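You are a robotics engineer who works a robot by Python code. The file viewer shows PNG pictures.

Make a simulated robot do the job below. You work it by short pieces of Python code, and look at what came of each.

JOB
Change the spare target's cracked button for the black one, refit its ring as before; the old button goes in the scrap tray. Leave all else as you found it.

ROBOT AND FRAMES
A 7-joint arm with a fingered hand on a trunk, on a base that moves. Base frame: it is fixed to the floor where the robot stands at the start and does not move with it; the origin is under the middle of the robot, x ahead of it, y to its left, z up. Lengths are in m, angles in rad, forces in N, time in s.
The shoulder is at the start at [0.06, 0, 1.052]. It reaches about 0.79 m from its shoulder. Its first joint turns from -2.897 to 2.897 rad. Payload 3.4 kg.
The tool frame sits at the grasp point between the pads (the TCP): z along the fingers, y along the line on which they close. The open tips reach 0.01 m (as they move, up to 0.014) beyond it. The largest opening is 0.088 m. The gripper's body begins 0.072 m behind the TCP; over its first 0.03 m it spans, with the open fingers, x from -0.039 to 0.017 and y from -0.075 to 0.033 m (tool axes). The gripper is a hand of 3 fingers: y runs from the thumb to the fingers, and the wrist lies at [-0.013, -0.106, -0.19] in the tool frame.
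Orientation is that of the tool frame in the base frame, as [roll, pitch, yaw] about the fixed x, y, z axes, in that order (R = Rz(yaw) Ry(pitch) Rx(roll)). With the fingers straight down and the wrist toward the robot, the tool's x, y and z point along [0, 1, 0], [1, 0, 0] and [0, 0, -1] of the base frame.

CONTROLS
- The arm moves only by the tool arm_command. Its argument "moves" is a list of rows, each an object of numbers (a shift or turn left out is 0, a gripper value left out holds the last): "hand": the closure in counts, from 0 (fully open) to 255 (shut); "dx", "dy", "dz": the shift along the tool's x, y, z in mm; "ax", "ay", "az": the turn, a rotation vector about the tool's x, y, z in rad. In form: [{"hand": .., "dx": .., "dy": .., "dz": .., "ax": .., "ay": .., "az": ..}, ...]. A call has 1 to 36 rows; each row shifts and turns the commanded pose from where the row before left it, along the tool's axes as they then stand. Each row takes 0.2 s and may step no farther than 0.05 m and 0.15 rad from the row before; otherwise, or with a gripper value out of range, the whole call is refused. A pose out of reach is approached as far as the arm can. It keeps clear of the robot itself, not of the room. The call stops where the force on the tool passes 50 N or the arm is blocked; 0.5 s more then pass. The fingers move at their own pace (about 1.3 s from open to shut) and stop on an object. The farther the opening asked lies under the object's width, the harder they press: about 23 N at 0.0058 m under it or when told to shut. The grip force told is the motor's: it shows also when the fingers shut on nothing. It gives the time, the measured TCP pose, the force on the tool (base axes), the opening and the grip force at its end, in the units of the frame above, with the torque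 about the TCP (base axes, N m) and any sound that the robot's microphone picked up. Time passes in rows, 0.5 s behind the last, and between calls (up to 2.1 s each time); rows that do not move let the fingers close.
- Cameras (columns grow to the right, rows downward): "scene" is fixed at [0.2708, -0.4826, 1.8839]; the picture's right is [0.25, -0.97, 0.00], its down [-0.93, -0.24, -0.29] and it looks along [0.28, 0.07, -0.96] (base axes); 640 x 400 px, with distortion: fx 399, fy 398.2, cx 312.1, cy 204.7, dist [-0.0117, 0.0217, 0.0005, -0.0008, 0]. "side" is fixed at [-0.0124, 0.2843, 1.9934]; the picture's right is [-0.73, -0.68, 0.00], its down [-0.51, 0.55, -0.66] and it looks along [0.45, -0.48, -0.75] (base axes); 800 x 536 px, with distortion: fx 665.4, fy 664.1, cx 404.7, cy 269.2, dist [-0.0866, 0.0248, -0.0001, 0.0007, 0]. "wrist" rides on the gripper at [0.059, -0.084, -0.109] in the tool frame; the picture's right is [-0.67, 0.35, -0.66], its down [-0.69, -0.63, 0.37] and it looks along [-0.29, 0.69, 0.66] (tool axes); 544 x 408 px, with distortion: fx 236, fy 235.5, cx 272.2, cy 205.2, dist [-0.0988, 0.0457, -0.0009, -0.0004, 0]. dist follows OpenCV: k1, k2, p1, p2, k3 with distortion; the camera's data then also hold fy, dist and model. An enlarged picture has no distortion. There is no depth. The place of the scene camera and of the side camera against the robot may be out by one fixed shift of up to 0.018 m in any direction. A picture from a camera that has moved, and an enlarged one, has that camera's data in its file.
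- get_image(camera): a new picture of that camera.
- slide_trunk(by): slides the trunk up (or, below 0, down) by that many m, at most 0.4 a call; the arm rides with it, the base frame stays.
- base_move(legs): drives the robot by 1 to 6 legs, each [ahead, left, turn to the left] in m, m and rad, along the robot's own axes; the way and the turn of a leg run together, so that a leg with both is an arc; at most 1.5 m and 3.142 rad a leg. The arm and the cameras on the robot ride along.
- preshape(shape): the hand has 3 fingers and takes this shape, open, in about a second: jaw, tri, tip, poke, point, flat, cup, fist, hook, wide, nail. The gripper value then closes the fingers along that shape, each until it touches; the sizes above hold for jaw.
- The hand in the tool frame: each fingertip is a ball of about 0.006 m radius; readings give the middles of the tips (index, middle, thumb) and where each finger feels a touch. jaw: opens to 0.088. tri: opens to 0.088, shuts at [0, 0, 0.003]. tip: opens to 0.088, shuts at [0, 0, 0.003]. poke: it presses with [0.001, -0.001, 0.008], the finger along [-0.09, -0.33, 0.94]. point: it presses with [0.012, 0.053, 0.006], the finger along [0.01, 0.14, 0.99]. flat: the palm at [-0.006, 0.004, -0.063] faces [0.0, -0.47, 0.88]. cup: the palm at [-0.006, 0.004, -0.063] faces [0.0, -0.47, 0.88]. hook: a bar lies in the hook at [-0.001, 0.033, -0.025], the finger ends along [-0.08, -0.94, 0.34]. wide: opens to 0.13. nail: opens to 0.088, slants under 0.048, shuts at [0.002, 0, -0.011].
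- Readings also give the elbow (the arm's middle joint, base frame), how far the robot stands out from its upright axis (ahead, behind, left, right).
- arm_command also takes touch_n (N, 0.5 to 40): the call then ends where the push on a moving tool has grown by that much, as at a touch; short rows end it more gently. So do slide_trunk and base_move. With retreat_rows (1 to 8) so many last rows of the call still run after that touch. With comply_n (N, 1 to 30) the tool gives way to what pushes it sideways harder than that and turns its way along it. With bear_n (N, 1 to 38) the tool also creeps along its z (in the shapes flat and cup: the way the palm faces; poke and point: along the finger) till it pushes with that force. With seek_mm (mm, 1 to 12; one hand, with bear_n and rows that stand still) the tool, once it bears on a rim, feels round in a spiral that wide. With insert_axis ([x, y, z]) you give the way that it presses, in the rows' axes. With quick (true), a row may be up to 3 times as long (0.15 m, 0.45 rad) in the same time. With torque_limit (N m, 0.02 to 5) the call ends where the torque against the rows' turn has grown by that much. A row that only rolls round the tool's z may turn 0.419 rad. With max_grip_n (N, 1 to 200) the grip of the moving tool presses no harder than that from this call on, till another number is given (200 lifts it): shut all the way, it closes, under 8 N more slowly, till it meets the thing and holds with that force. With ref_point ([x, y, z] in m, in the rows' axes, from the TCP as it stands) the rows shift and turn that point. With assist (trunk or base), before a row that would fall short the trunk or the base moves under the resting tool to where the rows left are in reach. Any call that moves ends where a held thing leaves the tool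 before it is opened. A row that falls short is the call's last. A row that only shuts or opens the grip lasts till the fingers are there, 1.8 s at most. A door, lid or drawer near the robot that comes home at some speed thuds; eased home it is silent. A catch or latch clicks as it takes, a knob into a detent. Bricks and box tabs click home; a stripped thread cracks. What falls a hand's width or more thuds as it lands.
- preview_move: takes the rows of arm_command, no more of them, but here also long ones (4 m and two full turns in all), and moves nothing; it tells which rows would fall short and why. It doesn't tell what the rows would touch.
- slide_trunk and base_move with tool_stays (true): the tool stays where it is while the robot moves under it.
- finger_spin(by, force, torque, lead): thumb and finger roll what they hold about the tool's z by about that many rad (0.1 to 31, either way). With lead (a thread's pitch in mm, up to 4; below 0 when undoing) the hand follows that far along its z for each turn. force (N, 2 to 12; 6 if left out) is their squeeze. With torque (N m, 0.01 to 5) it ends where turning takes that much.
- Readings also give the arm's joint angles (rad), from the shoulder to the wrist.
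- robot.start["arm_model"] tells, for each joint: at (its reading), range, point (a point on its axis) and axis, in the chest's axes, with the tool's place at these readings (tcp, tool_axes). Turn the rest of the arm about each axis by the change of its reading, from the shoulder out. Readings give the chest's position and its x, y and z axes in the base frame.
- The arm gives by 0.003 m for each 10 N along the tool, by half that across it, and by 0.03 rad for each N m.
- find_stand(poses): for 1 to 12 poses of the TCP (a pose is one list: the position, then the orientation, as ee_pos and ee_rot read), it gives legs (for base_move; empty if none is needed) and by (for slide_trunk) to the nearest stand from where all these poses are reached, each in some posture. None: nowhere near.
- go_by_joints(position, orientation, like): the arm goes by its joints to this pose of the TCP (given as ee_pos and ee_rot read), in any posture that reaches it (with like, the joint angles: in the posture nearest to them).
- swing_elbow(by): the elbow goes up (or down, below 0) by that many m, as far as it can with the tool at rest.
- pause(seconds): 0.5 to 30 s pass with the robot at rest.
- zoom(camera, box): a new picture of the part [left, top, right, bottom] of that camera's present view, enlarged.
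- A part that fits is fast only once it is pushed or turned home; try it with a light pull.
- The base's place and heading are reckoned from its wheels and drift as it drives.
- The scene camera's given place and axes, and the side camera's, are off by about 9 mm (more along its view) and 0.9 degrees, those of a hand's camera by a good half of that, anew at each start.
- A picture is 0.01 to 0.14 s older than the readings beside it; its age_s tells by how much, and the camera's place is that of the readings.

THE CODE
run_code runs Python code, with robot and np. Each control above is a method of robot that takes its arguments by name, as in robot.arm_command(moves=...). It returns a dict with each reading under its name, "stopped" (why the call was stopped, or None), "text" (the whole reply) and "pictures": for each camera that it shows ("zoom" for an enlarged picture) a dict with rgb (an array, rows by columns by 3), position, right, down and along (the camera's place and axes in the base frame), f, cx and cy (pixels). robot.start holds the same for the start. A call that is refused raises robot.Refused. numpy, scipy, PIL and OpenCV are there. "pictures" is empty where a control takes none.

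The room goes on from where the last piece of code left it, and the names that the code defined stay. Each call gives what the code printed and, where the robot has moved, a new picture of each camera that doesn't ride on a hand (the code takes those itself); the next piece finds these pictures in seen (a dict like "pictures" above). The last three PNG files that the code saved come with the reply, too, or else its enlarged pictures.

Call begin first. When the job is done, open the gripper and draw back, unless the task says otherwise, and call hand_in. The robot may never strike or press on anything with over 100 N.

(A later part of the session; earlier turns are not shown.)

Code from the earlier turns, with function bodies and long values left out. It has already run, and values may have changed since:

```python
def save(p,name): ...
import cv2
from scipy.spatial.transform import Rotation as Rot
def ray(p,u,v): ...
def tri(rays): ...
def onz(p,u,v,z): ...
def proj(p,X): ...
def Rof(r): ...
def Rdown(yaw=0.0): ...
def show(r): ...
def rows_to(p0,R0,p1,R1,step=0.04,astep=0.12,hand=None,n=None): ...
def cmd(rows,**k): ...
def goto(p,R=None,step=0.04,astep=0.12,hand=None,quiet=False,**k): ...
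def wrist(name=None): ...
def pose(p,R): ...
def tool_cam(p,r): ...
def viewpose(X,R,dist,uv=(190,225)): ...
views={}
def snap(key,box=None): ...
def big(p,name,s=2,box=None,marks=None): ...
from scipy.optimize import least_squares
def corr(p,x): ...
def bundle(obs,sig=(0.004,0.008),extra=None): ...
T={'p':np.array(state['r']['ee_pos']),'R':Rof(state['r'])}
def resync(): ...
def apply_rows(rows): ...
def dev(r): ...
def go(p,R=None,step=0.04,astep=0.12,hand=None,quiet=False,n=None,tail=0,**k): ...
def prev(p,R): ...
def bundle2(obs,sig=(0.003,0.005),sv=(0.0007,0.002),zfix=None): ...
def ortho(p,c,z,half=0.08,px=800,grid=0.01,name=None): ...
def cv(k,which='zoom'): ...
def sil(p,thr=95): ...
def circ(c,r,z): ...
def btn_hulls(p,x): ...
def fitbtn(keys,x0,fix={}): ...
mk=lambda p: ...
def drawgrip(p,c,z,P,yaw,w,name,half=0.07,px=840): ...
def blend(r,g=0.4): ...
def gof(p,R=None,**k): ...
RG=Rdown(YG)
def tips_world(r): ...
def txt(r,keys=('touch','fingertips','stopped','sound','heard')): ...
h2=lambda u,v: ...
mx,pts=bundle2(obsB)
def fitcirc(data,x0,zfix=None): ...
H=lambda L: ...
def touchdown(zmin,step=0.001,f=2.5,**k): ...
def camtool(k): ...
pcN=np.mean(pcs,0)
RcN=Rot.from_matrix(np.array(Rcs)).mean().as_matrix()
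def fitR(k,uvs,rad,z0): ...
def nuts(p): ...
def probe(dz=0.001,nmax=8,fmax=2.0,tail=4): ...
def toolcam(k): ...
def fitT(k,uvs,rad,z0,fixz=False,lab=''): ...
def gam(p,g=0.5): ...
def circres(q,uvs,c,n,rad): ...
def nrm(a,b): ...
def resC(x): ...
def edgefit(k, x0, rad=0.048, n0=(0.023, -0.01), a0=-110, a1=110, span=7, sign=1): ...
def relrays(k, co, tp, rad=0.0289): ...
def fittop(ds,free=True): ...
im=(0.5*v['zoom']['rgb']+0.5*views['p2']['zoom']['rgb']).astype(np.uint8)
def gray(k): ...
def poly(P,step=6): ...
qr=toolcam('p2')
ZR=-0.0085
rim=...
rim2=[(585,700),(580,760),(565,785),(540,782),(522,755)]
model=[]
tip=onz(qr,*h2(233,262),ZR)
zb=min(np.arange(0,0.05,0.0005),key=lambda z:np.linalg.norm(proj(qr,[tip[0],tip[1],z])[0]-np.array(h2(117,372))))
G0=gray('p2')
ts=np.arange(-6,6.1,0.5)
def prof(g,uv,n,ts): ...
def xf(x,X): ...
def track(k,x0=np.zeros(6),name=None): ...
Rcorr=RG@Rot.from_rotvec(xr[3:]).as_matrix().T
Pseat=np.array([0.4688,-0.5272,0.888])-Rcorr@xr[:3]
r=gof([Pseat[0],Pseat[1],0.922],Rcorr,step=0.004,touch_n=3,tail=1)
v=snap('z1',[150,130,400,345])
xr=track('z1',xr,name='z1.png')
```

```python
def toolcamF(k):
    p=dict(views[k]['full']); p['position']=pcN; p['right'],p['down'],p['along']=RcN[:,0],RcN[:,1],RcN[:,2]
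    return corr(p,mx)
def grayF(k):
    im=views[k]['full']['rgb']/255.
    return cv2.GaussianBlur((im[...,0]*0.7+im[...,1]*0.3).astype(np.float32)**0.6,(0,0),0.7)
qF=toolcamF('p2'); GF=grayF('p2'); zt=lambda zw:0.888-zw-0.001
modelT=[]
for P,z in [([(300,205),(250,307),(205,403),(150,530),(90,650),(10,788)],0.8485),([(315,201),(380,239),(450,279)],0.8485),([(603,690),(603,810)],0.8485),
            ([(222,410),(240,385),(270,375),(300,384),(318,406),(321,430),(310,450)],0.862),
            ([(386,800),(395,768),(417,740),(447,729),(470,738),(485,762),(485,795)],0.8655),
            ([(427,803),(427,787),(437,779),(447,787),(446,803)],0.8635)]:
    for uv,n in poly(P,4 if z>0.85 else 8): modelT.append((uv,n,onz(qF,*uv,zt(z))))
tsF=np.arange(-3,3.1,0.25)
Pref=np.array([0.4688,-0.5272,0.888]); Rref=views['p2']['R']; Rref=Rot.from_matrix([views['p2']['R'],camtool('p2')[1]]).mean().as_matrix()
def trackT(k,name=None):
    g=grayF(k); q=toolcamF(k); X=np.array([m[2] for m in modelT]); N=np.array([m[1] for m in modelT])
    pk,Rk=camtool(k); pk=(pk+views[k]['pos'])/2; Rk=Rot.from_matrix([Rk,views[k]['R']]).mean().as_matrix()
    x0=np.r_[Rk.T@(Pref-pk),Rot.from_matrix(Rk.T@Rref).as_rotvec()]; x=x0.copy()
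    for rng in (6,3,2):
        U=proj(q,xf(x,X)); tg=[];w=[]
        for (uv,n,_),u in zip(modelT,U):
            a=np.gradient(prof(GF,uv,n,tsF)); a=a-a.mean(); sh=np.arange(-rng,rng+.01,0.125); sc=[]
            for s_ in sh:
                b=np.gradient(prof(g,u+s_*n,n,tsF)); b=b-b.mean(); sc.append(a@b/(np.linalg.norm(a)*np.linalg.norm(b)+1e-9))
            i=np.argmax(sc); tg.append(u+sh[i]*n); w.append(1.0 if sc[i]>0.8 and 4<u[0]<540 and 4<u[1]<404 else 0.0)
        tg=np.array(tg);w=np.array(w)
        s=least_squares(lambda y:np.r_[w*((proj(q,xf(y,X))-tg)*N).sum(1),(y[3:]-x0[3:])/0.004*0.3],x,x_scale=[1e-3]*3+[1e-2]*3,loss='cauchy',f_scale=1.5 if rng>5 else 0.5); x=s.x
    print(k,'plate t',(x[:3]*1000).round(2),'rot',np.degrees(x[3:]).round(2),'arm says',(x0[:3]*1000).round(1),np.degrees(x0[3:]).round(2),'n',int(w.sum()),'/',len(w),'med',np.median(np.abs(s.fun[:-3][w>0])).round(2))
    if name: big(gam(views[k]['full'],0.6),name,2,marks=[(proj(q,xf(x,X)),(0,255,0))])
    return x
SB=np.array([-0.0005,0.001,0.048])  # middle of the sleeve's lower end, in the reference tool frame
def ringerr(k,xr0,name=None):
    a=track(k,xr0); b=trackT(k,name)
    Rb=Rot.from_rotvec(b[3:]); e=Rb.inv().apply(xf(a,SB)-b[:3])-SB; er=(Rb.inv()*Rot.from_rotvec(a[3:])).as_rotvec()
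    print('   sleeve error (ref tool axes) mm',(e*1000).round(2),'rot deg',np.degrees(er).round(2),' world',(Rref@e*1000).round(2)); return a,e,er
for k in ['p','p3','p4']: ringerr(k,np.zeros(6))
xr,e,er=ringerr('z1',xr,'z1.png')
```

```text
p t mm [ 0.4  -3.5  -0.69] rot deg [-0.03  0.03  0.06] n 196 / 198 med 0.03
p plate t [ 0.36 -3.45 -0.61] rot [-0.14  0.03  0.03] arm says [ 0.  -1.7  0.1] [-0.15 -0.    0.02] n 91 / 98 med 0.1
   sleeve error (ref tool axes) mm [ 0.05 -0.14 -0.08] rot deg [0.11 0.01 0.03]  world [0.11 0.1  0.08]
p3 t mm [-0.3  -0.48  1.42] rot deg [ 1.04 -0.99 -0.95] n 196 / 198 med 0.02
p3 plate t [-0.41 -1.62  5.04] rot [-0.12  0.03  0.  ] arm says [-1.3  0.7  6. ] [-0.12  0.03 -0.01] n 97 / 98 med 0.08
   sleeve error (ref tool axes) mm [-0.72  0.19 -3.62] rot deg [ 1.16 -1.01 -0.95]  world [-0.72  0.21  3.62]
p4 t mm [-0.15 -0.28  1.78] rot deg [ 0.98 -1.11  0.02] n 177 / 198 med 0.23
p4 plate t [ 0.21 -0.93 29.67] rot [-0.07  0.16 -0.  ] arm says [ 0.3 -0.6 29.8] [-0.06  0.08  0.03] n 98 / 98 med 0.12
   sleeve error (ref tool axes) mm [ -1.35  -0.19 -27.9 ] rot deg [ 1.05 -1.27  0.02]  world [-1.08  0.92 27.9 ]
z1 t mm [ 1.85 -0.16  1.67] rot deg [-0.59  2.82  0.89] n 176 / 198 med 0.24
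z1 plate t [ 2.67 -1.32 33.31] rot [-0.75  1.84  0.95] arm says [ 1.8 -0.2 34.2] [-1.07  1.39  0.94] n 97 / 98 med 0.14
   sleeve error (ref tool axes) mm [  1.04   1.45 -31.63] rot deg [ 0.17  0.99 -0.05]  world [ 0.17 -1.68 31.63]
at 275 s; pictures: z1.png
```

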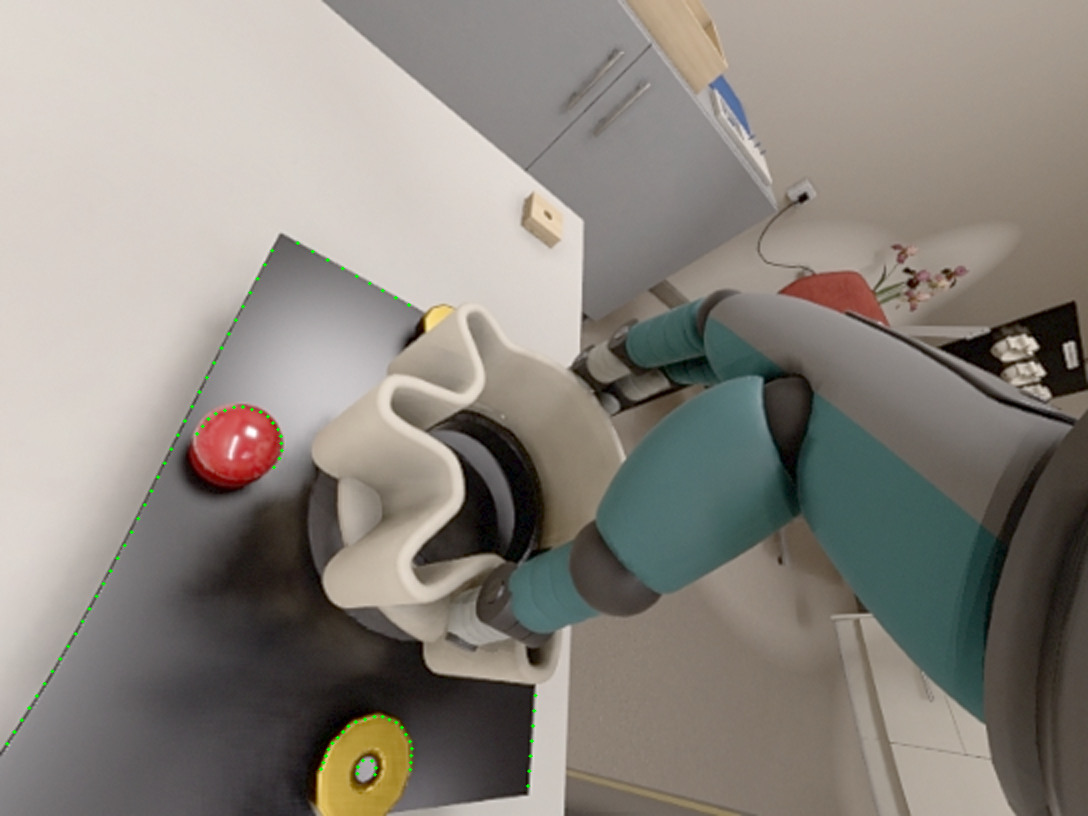

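```python
def servo(aim,xr,e,er,gain=1.0,rgain=1.0,step=0.001,**k):
    ew=Rref@e; s_tool=xf(xr,SB); s_w=T['p']+T['R']@s_tool
    Rn=Rot.from_rotvec(-rgain*(Rref@er)).as_matrix()@T['R']
    d=np.array(aim)-ew; d[:2]*=gain
    return go(s_w+d-Rn@s_tool,Rn,step=step,tail=4,**k)
r=servo([-0.0009,0.0006,0.025],xr,e,er,touch_n=3); print(r['mean force'])
v=snap('z2',[150,130,400,345]); xr,e,er=ringerr('z2',xr); big(gam(v['zoom'],0.5),'z1.png',2);
```

```text
pos [ 0.4674 -0.5251  0.9145] rot [-3.132  0.04  -0.506] F [0.3, 0.5, -1.3] T [0.0, 0.0, -0.03] w 0.0756 ff 16.0 stop None
   dev [ 0.2 -0.1 -1. ] [-0.001  0.001  0.   ]
[-0.06, 0.08, -0.61]
z2 t mm [ 1.87 -0.16  1.67] rot deg [-0.6   2.9   0.87] n 182 / 198 med 0.23
z2 plate t [ 3.84 -0.25 26.43] rot [-0.33  2.87  0.93] arm says [ 2.5  1.5 26.8] [-0.69  2.42  0.92] n 96 / 98 med 0.09
   sleeve error (ref tool axes) mm [ -0.69   0.48 -24.83] rot deg [-0.27  0.04 -0.07]  world [-0.85  0.   24.83]
at 278 s; pictures: scene, side, z1.png
```

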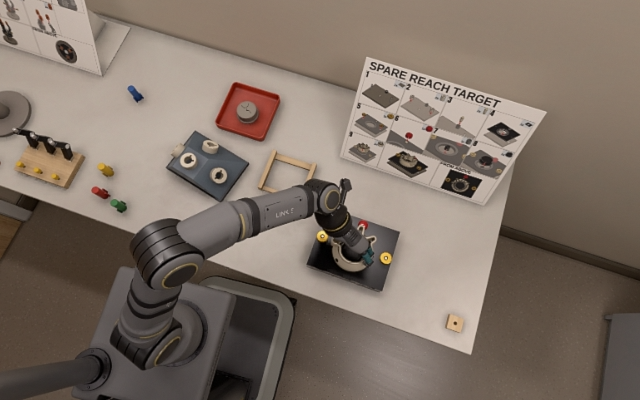

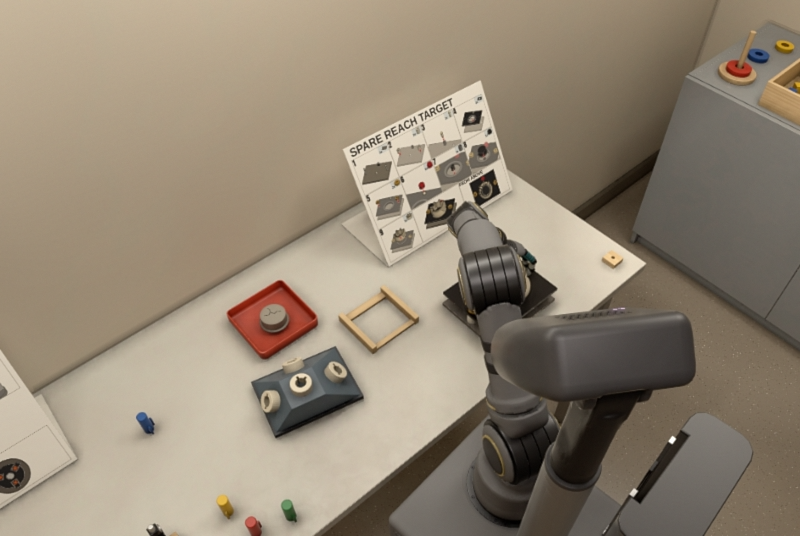

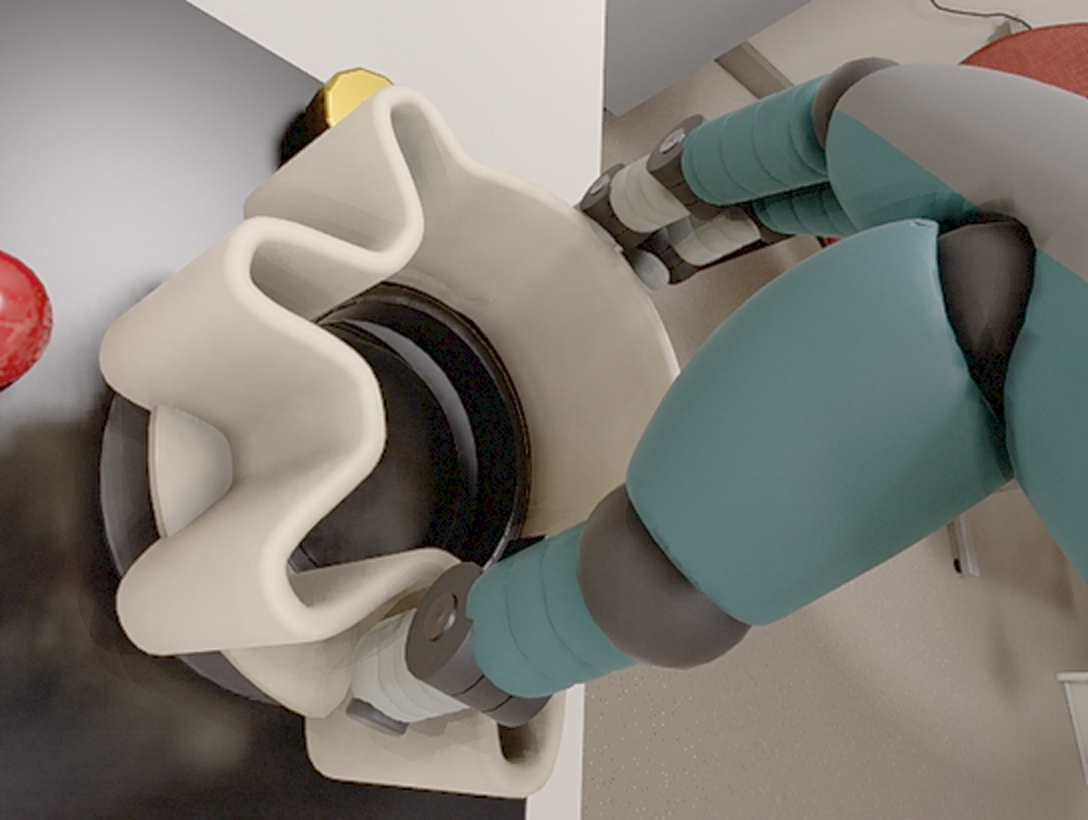

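```python
r=servo([-0.001,0.0007,0.023],xr,e,er,touch_n=3); print(r['mean force'])
r=probe(0.0015,5,0.6,tail=4)
v=snap('z3',[150,130,400,345]); xr,e,er=ringerr('z3',xr); big(gam(v['zoom'],0.5),'z1.png',2);
```

```text
pos [ 0.4673 -0.5262  0.913 ] rot [-3.132  0.04  -0.506] F [-0.2, 0.2, -1.0] T [-0.01, 0.04, 0.0] w 0.0756 ff 15.7 stop None
   dev [ 0.3 -1.7 -0.7] [-0.006  0.002  0.001]
[0.15, -0.14, -0.83]
0.9122 [0.4663, -0.5258, 0.912] [ 0.31 -0.09 -0.54] [-0.01, 0.01, 0.02] []
0.9107 [0.4684, -0.5259, 0.9105] [ 0.24  0.   -0.92] [0.01, -0.01, -0.01] []
0.9092 [0.467, -0.5253, 0.9095] [ 0.14 -0.11 -0.46] [-0.01, 0.01, -0.01] []
0.9077 [0.4665, -0.5245, 0.9076] [-0.09  0.15 -0.58] [0.0, 0.0, -0.05] []
0.9062 [0.4683, -0.5242, 0.907] [-0.11 -0.01 -0.47] [0.0, 0.04, -0.01] []
z3 t mm [ 1.42 -0.19  1.56] rot deg [-0.63  2.17  0.38] n 187 / 198 med 0.19
z3 plate t [ 3.51  0.62 16.99] rot [-0.29  2.85  0.95] arm says [ 2.7  3.1 18.5] [-0.7   2.42  0.88] n 96 / 98 med 0.12
   sleeve error (ref tool axes) mm [ -1.88  -0.42 -15.54] rot deg [-0.33 -0.68 -0.58]  world [-1.43  1.35 15.54]
at 285 s; pictures: scene, side, z1.png
```

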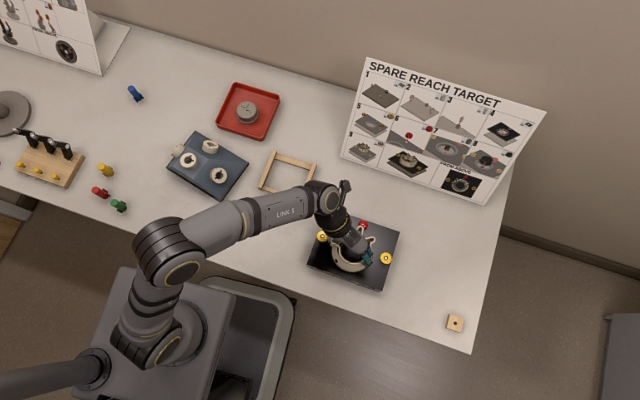

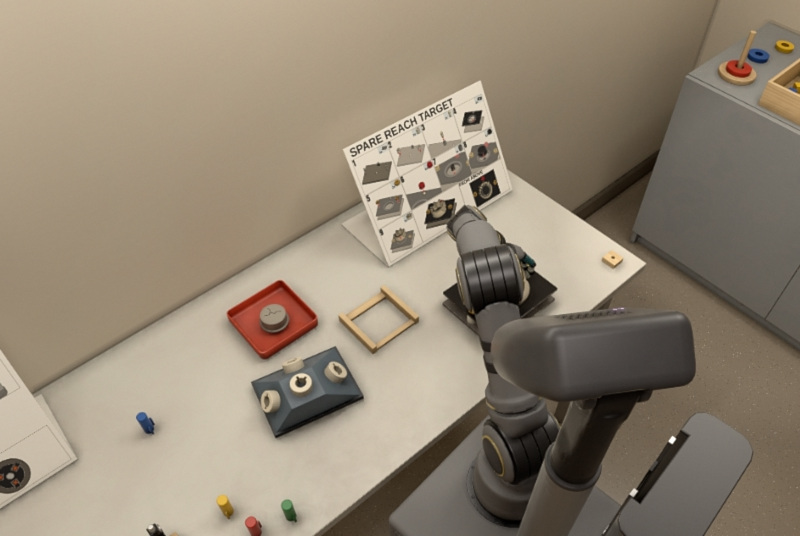

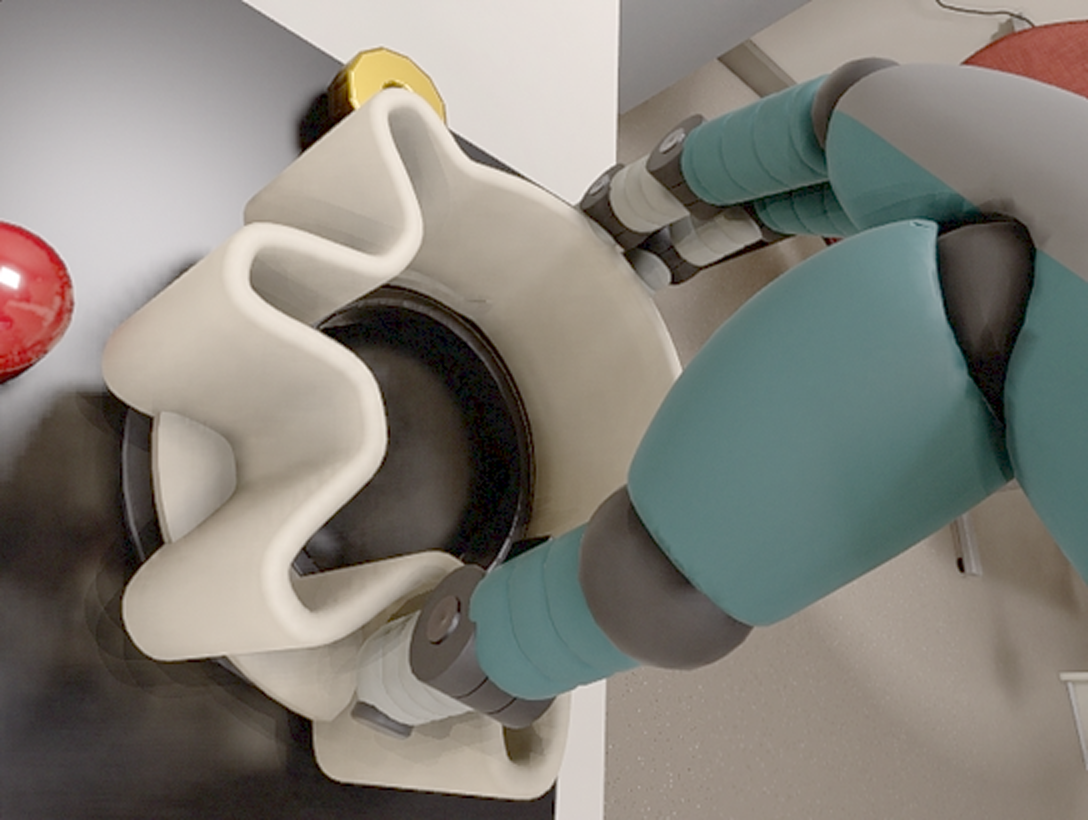

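```python
r=servo([0,0,0.0135],xr,e,er,touch_n=3,rgain=0.7); print(r['mean force'])
v=snap('z4',[150,130,400,345]); xr,e,er=ringerr('z4',xr); big(gam(v['zoom'],0.5),'z1.png',2);
```

```text
pos [ 0.4676 -0.5266  0.9042] rot [-3.127  0.033 -0.514] F [0.1, -0.5, -0.4] T [0.01, -0.01, -0.02] w 0.075 ff 15.9 stop None
   dev [-0.4 -0.7  0.1] [-0.004  0.003  0.   ]
[0.07, -0.26, -0.46]
z4 t mm [ 1.8  -0.21  1.59] rot deg [-0.67  2.31  0.83] n 188 / 198 med 0.05
z4 plate t [ 2.83 -0.18 15.23] rot [-0.75  2.46  0.46] arm says [ 1.9  0.9 16.5] [-0.99  2.03  0.42] n 96 / 98 med 0.11
   sleeve error (ref tool axes) mm [ -0.58   0.09 -13.67] rot deg [ 0.07 -0.15  0.37]  world [-0.55  0.25 13.67]
at 286 s; pictures: scene, side, z1.png
```

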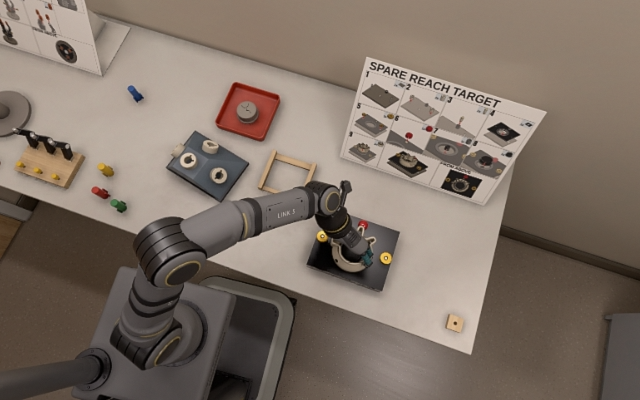

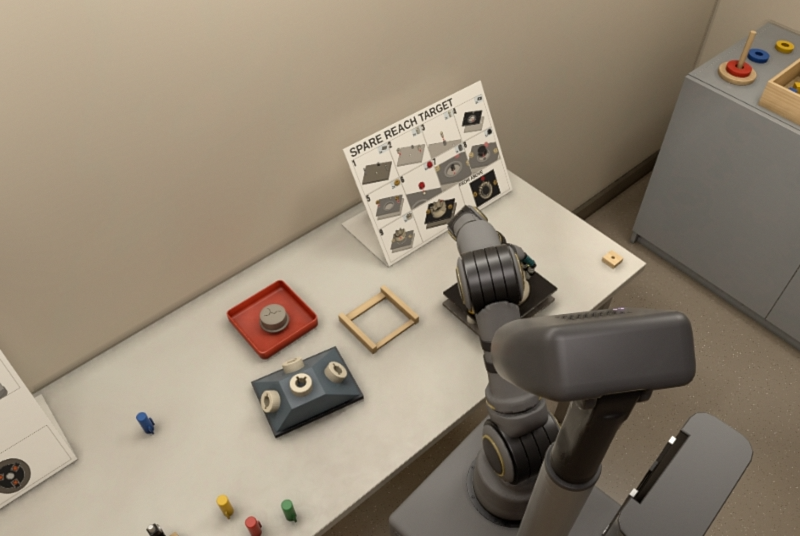

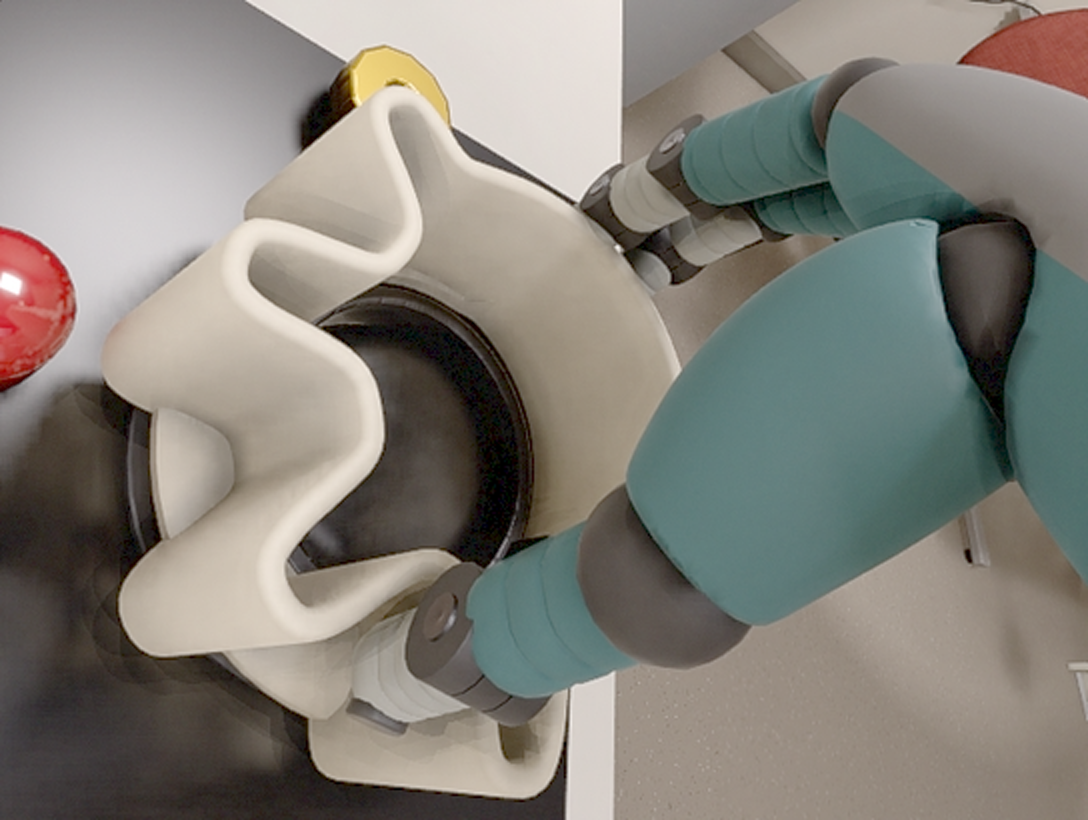

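```python
r=servo([0,0,0.012],xr,e,er,touch_n=3,rgain=0.5); print(r['mean force'])
r=probe(0.0015,5,1.0,tail=4)
v=snap('z5',[150,130,400,345]); xr,e,er=ringerr('z5',xr); big(gam(v['zoom'],0.5),'z1.png',2);
```

```text
pos [ 0.4684 -0.5259  0.9025] rot [-3.127  0.033 -0.514] F [0.6, 0.5, -0.6] T [-0.03, 0.02, -0.03] w 0.075 ff 15.4 stop None
   dev [-0.1  0.1  0.1] [-0.003  0.004 -0.003]
[-0.05, -0.23, -0.56]
0.9009 [0.4675, -0.5266, 0.9017] [-0.05  0.04 -0.61] [-0.02, -0.02, 0.01] []
0.8994 [0.4677, -0.5267, 0.8988] [ 0.   -0.26 -0.72] [0.0, -0.02, 0.0] []
0.8979 [0.4677, -0.5256, 0.8976] [-0.03  0.12  0.2 ] [0.01, 0.0, -0.03] []
0.8964 [0.4675, -0.5257, 0.8972] [-0.2  -0.69  2.52] [0.04, 0.01, 0.0] []
z5 t mm [ 1.86 -0.2   1.27] rot deg [-0.51  1.97  0.88] n 194 / 198 med 0.01
z5 plate t [ 1.85 -0.12  8.58] rot [-0.81  2.38  0.46] arm says [1.4 1.3 9.2] [-1.16  2.02  0.47] n 97 / 98 med 0.13
   sleeve error (ref tool axes) mm [-0.03 -0.22 -7.3 ] rot deg [ 0.28 -0.41  0.42]  world [0.08 0.23 7.3 ]
at 292 s; pictures: scene, side, z1.png
```

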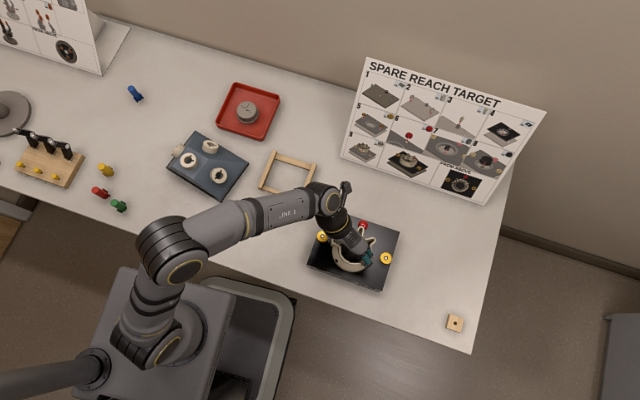

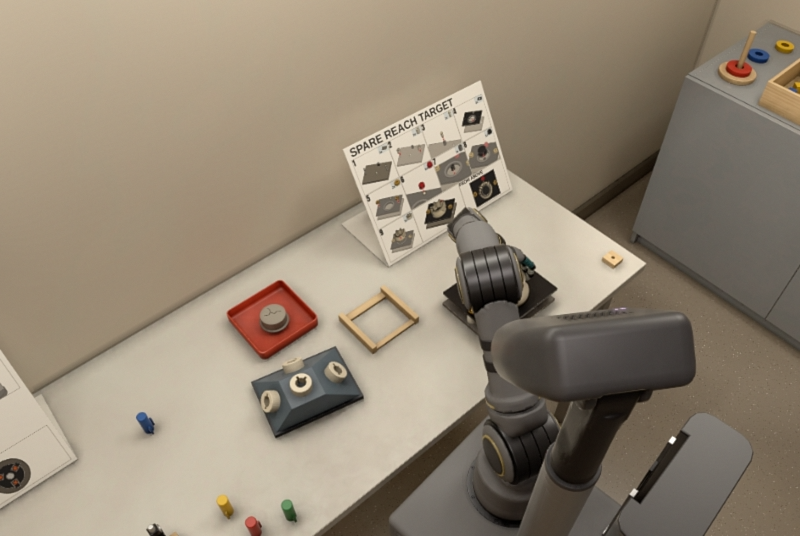

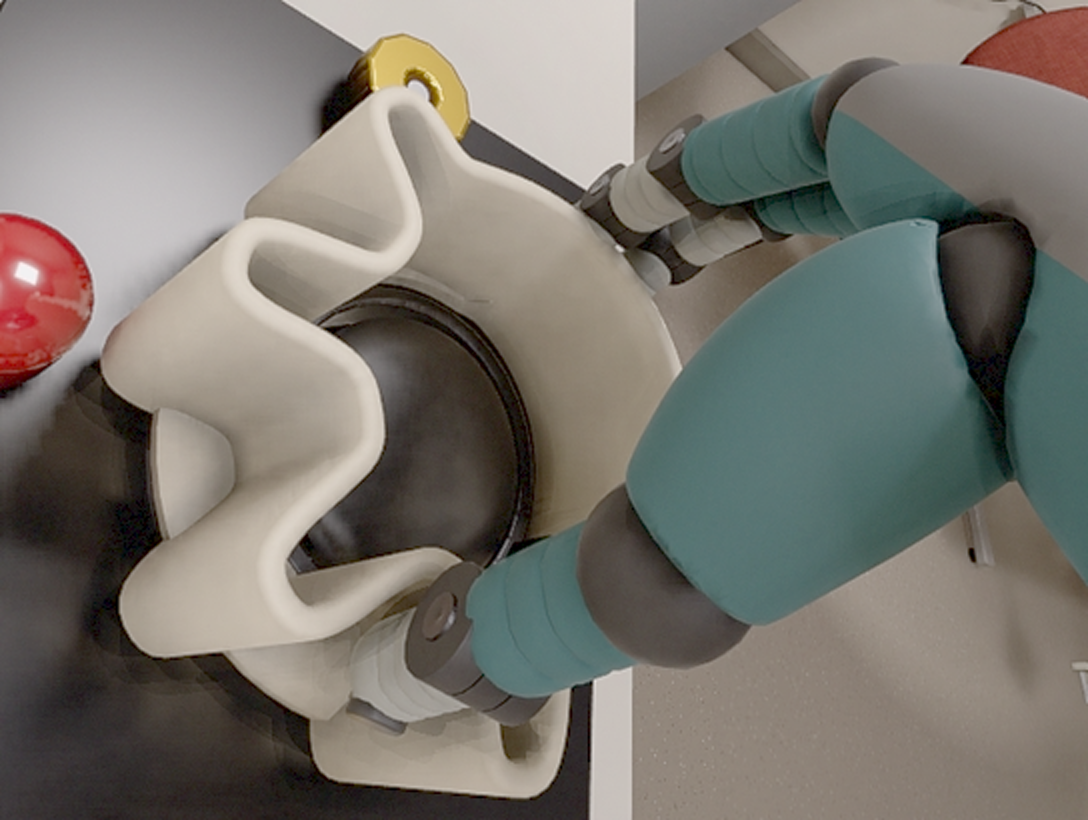

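```python
for i in range(4):
    r=probe(0.001,1,10,tail=4)
    v=snap(f'z6{i}',[150,130,400,345]); xr,e,er=ringerr(f'z6{i}',xr)
    if r['mean force'][2]>10: break
txt(r); big(gam(v['zoom'],0.5),'z1.png',2);
```

```text
0.8954 [0.4678, -0.526, 0.8974] [ 0.16 -0.88  4.81] [0.08, -0.07, -0.03] []
z60 t mm [ 1.88 -0.2   1.07] rot deg [-0.33  1.87  0.89] n 193 / 198 med 0.02
z60 plate t [ 1.83 -0.42  8.14] rot [-0.95  2.33  0.47] arm says [1.1 1.1 9. ] [-1.26  1.95  0.48] n 97 / 98 med 0.11
   sleeve error (ref tool axes) mm [-0.06 -0.18 -7.05] rot deg [ 0.61 -0.47  0.43]  world [0.04 0.21 7.05]
0.8944 [0.469, -0.5256, 0.8946] [0.21 0.05 0.42] [-0.01, 0.02, 0.0] []
z61 t mm [ 1.95 -0.21  1.54] rot deg [-0.72  2.12  1.  ] n 196 / 198 med 0.01
z61 plate t [1.7  0.01 4.96] rot [-0.69  2.44  0.45] arm says [1.2 2.  6.4] [-1.07  2.09  0.37] n 96 / 98 med 0.1
   sleeve error (ref tool axes) mm [ 0.11 -0.15 -3.41] rot deg [-0.04 -0.32  0.55]  world [0.17 0.09 3.41]
0.8934 [0.4688, -0.5256, 0.8942] [ 0.04  0.14 -0.78] [0.04, -0.01, 0.0] []
z62 t mm [ 1.73 -0.21  1.56] rot deg [-0.62  2.74  1.16] n 197 / 198 med 0.03
z62 plate t [ 1.95 -0.08  4.49] rot [-0.69  2.44  0.45] arm says [1.4 1.9 6. ] [-1.07  2.09  0.38] n 96 / 98 med 0.12
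   sleeve error (ref tool axes) mm [ 0.13 -0.14 -2.94] rot deg [0.06 0.29 0.71]  world [0.18 0.07 2.94]
0.8924 [0.4676, -0.5258, 0.8923] [-0.07 -0.1  -0.52] [-0.01, 0.01, 0.0] []
z63 t mm [ 1.79 -0.23  1.49] rot deg [-0.65  3.19  1.19] n 196 / 198 med 0.03
z63 plate t [ 2.15 -0.13  3.04] rot [-0.68  2.4   0.47] arm says [1.9 1.5 4.9] [-1.03  2.12  0.35] n 96 / 98 med 0.11
   sleeve error (ref tool axes) mm [ 0.36 -0.1  -1.56] rot deg [0.02 0.79 0.73]  world [ 0.36 -0.09  1.56]
    mean force: [-0.07, -0.1, -0.52]
    fingertips: [[0.0052, 0.0454, 0.0026], [-0.0084, 0.0457, 0.0035], [-0.0002, -0.0455, 0.0028]]
    touch: [[0.0049, 0.0425, -0.0029], [-0.0084, 0.0411, 0.0051], [0.0011, -0.0406, -0.0046]]
at 296 s; pictures: scene, side, z1.png
```

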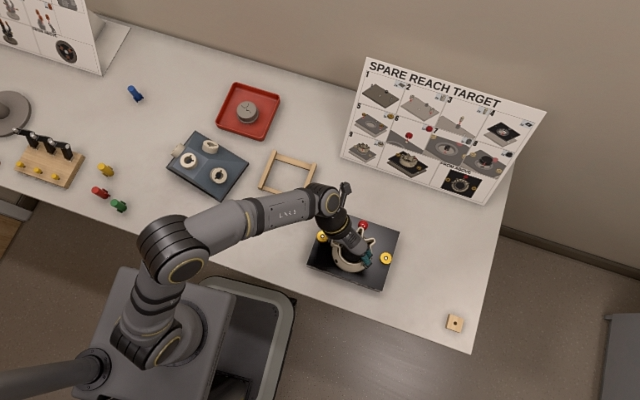

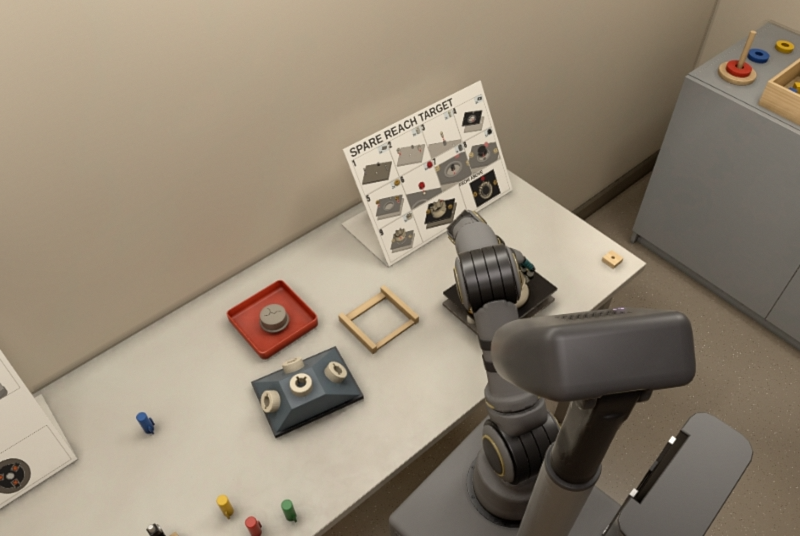

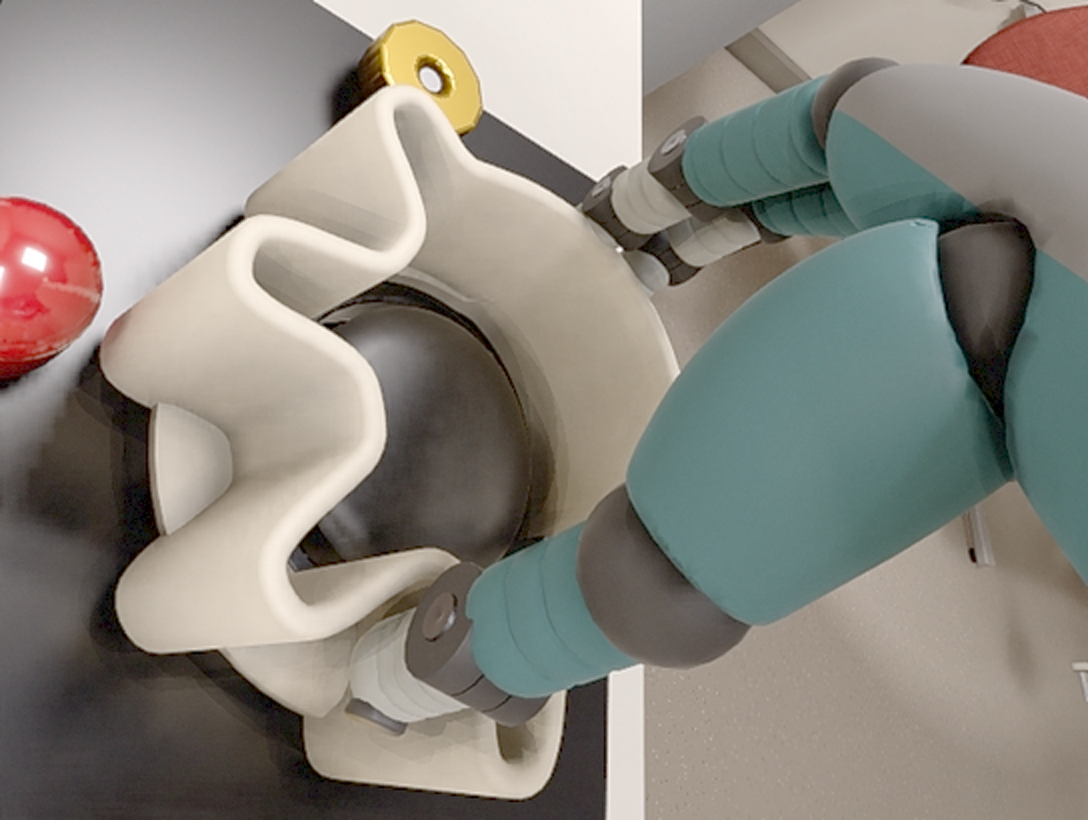

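```python
r=servo([0.0002,0,0.001],xr,e,er,rgain=0.7); print(r['mean force']); txt(r)
for i in range(5):
    r=probe(0.001,1,10,tail=4)
    v=snap(f'z7{i}',[150,130,400,345]); xr,e,er=ringerr(f'z7{i}',xr)
    if r['mean force'][2]>9: break
txt(r); big(gam(v['zoom'],0.5),'z1.png',2);
```

```text
pos [ 0.4688 -0.5264  0.8917] rot [-3.12   0.039 -0.506] F [-0.5, -0.2, -0.7] T [-0.01, 0.02, 0.0] w 0.0755 ff 16.7 stop None
   dev [ 0.1 -0.2 -0.2] [ 0.001 -0.003 -0.004]
[-0.34, -0.58, -0.58]
    mean force: [-0.34, -0.58, -0.58]
    fingertips: [[0.0052, 0.0454, 0.0026], [-0.0084, 0.0457, 0.0035], [-0.0002, -0.0455, 0.0028]]
    touch: [[0.0049, 0.0424, -0.0034], [-0.0073, 0.0408, 0.0039], [0.0005, -0.0414, -0.0051]]
0.8909 [0.4693, -0.5268, 0.8919] [ 0.01  0.05 -0.59] [-0.01, 0.02, 0.0] []
z70 t mm [ 1.5  -0.21  1.49] rot deg [-0.5   2.86 -0.32] n 196 / 198 med 0.03
z70 plate t [ 1.5  -0.48  1.77] rot [-1.04  2.73  0.96] arm says [0.4 1.4 3. ] [-1.4   2.43  0.94] n 96 / 98 med 0.12
   sleeve error (ref tool axes) mm [ 0.14 -0.2  -0.27] rot deg [ 0.57  0.13 -1.27]  world [0.22 0.1  0.27]
0.8899 [0.4684, -0.5263, 0.8902] [-0.02 -0.04  0.88] [-0.08, 0.01, 0.01] []
z71 t mm [ 2.21 -0.22  1.5 ] rot deg [-0.89  2.42  1.87] n 198 / 198 med 0.03
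z71 plate t [ 1.28 -0.1   0.93] rot [-0.74  2.7   1.03] arm says [0.5 1.9 2.2] [-1.14  2.37  1.02] n 96 / 98 med 0.11
   sleeve error (ref tool axes) mm [ 0.65 -0.01  0.6 ] rot deg [-0.17 -0.29  0.84]  world [ 0.57 -0.32 -0.6 ]
0.8889 [0.4683, -0.5262, 0.8899] [0.69 0.26 2.69] [-0.09, 0.05, 0.0] []
z72 t mm [ 1.93 -0.21  1.32] rot deg [-0.94  2.36  1.35] n 197 / 198 med 0.03
z72 plate t [ 1.39 -0.08  0.62] rot [-0.65  2.69  0.99] arm says [0.6 1.9 1.9] [-1.05  2.3   0.95] n 96 / 98 med 0.12
   sleeve error (ref tool axes) mm [0.22 0.11 0.71] rot deg [-0.31 -0.33  0.34]  world [ 0.13 -0.21 -0.71]
0.8879 [0.4684, -0.5264, 0.89] [ 1.73 -0.44  5.1 ] [-0.11, 0.04, 0.06] ['heard: snap']
z73 t mm [ 1.52 -0.11  1.06] rot deg [-0.86  2.31  0.28] n 196 / 198 med 0.02
z73 plate t [ 1.18 -0.3   0.7 ] rot [-0.55  2.68  0.99] arm says [0.6 1.6 1.7] [-1.01  2.31  0.92] n 96 / 98 med 0.12
   sleeve error (ref tool axes) mm [0.03 0.43 0.37] rot deg [-0.3  -0.37 -0.72]  world [-0.19 -0.39 -0.37]
0.8869 [0.4683, -0.5264, 0.8898] [0.79 0.02 7.51] [-0.09, 0.02, 0.06] []
z74 t mm [ 1.59 -0.12  0.94] rot deg [-0.86  2.26  0.38] n 197 / 198 med 0.03
z74 plate t [ 1.22 -0.32  0.56] rot [-0.53  2.65  1.1 ] arm says [0.7 1.6 1.5] [-0.98  2.27  1.  ] n 96 / 98 med 0.11
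   sleeve error (ref tool axes) mm [0.06 0.47 0.38] rot deg [-0.32 -0.37 -0.73]  world [-0.19 -0.44 -0.38]
    mean force: [0.79, 0.02, 7.51]
    fingertips: [[0.0045, 0.0449, 0.0031], [-0.0087, 0.0459, 0.0042], [0.0002, -0.0451, 0.0019]]
    touch: [[0.006, 0.042, -0.0029], [-0.0074, 0.0426, 0.0041], [-0.0007, -0.0408, -0.0044]]
at 304 s; pictures: scene, side, z1.png
```

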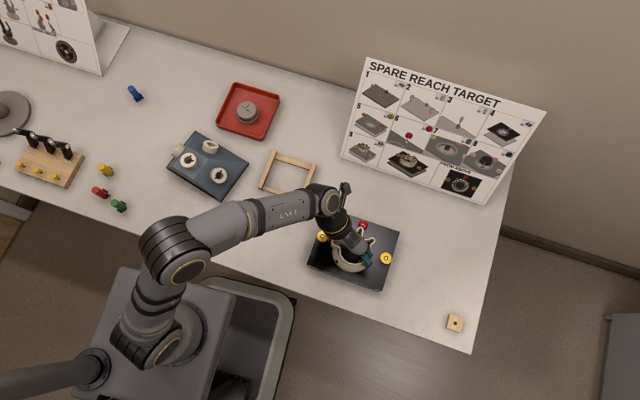

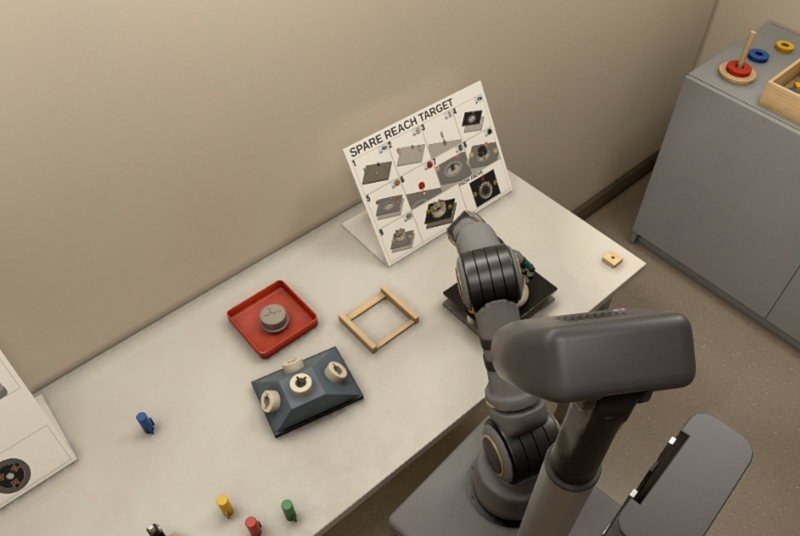

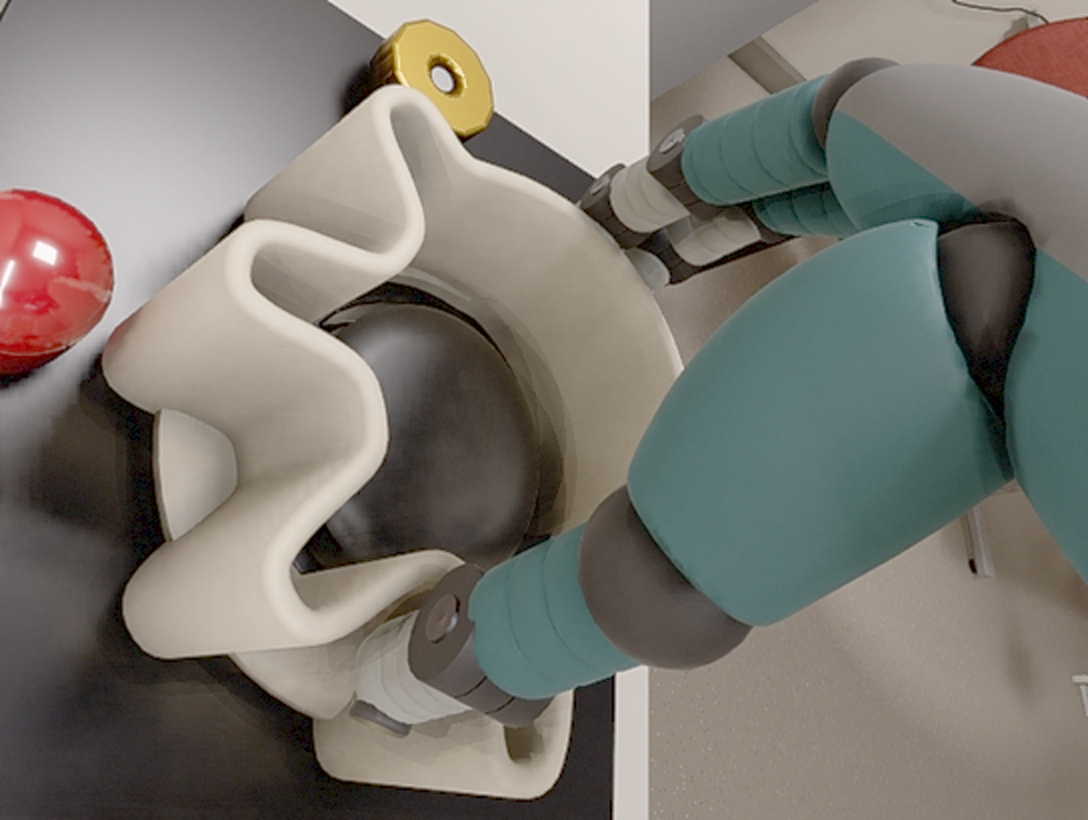

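```python
r=go(T['p']+[0,0,0.0015],n=2,tail=3); txt(r)
r=cmd([dict(hand=0)]+[dict(dx=0)]*3); show(r); txt(r)
r=go(T['p']+[0,0,0.006],step=0.001,tail=1); txt(r)
v=snap('f1',[150,130,400,345]); ringerr('f1',xr+[0,0,0.005,0,0,0])
r=go(T['p']+[0,0,0.02],step=0.003); txt(r)
v=snap('f2',[150,130,400,345]); big(gam(v['zoom'],0.6),'z1.png',2); ringerr('f2',xr+[0.001,0,0.025,0,0,0])
r=gof([0.465,-0.50,0.99],RG,step=0.02); txt(r)
```

```text
pos [ 0.4682 -0.5264  0.8901] rot [-3.125  0.039 -0.501] F [0.0, -0.3, 3.9] T [-0.12, 0.08, 0.12] w 0.0757 ff 15.9 stop None
   dev [-0.5 -0.2  1.7] [-0.003 -0.     0.001]
    mean force: [0.78, 0.25, 3.44]
    fingertips: [[0.0045, 0.0449, 0.0031], [-0.0087, 0.0459, 0.0042], [0.0002, -0.0451, 0.0019]]
    touch: [[0.006, 0.0421, -0.0026], [-0.0081, 0.0413, 0.0045], [0.0002, -0.0414, -0.0048]]
pos [ 0.4684 -0.5263  0.8897] rot [-3.129  0.039 -0.499] F [-0.3, -0.5, 0.6] T [-0.02, -0.02, 0.02] w 0.0851 ff 0.0 stop None
    mean force: [0.04, -0.69, 0.6]
    fingertips: [[0.0041, 0.0506, 0.0022], [-0.0087, 0.0486, 0.0031], [-0.0004, -0.0504, 0.0015]]
    touch: [[0.0059, 0.0423, -0.0062], -, -]
pos [ 0.4679 -0.5281  0.8949] rot [-3.122  0.042 -0.507] F [-1.0, -3.3, -0.9] T [0.0, 0.0, -0.01] w 0.085 ff 0.1 stop None
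   dev [-0.8 -1.9  0.5] [ 0.001  0.001 -0.005]
    fingertips: [[0.0048, 0.046, 0.003], [-0.0087, 0.0486, 0.0031], [-0.0004, -0.0504, 0.0015]]
    touch: [[0.0049, 0.0406, -0.0016], -, -]
f1 t mm [ 2.03 -1.75  5.89] rot deg [-1.17  2.59  0.19] n 197 / 198 med 0.19
f1 plate t [ 1.65 -1.91  5.51] rot [-0.9   2.97  0.85] arm says [ 0.7 -1.   6.7] [-1.29  2.56  0.77] n 95 / 98 med 0.12
   sleeve error (ref tool axes) mm [0.06 0.37 0.39] rot deg [-0.25 -0.37 -0.67]  world [-0.13 -0.36 -0.39]
pos [ 0.4699 -0.5262  0.9161] rot [-3.121  0.045 -0.507] F [-0.9, 0.3, 0.2] T [-0.02, 0.01, 0.01] w 0.0865 ff 0.1 stop None
   dev [1.2 0.  1.7] [ 0.003  0.003 -0.005]
    fingertips: [[0.0045, 0.0491, 0.0024], [-0.0087, 0.0486, 0.0031], [-0.0004, -0.0504, 0.0015]]
f2 t mm [ 2.79  1.71 26.65] rot deg [-1.16  2.55  0.25] n 192 / 198 med 0.25
f2 plate t [ 2.35  1.47 25.93] rot [-0.9   3.06  0.86] arm says [ 1.6  2.4 27.4] [-1.26  2.67  0.84] n 97 / 98 med 0.13
   sleeve error (ref tool axes) mm [-0.01  0.44  0.74] rot deg [-0.24 -0.51 -0.62]  world [-0.23 -0.37 -0.73]
pos [ 0.4648 -0.5008  0.9889] rot [ 3.138  0.001 -0.522] F [-0.2, -0.1, 0.1] T [-0.03, 0.0, -0.04] w 0.0864 ff 0.0 stop None
   dev [-0.2 -0.8 -1.1] [-0.003  0.003 -0.003]
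    fingertips: [[0.0045, 0.0491, 0.0024], [-0.0087, 0.0486, 0.0031], [-0.0004, -0.0504, 0.0015]]
at 313 s; pictures: scene, side, z1.png
```

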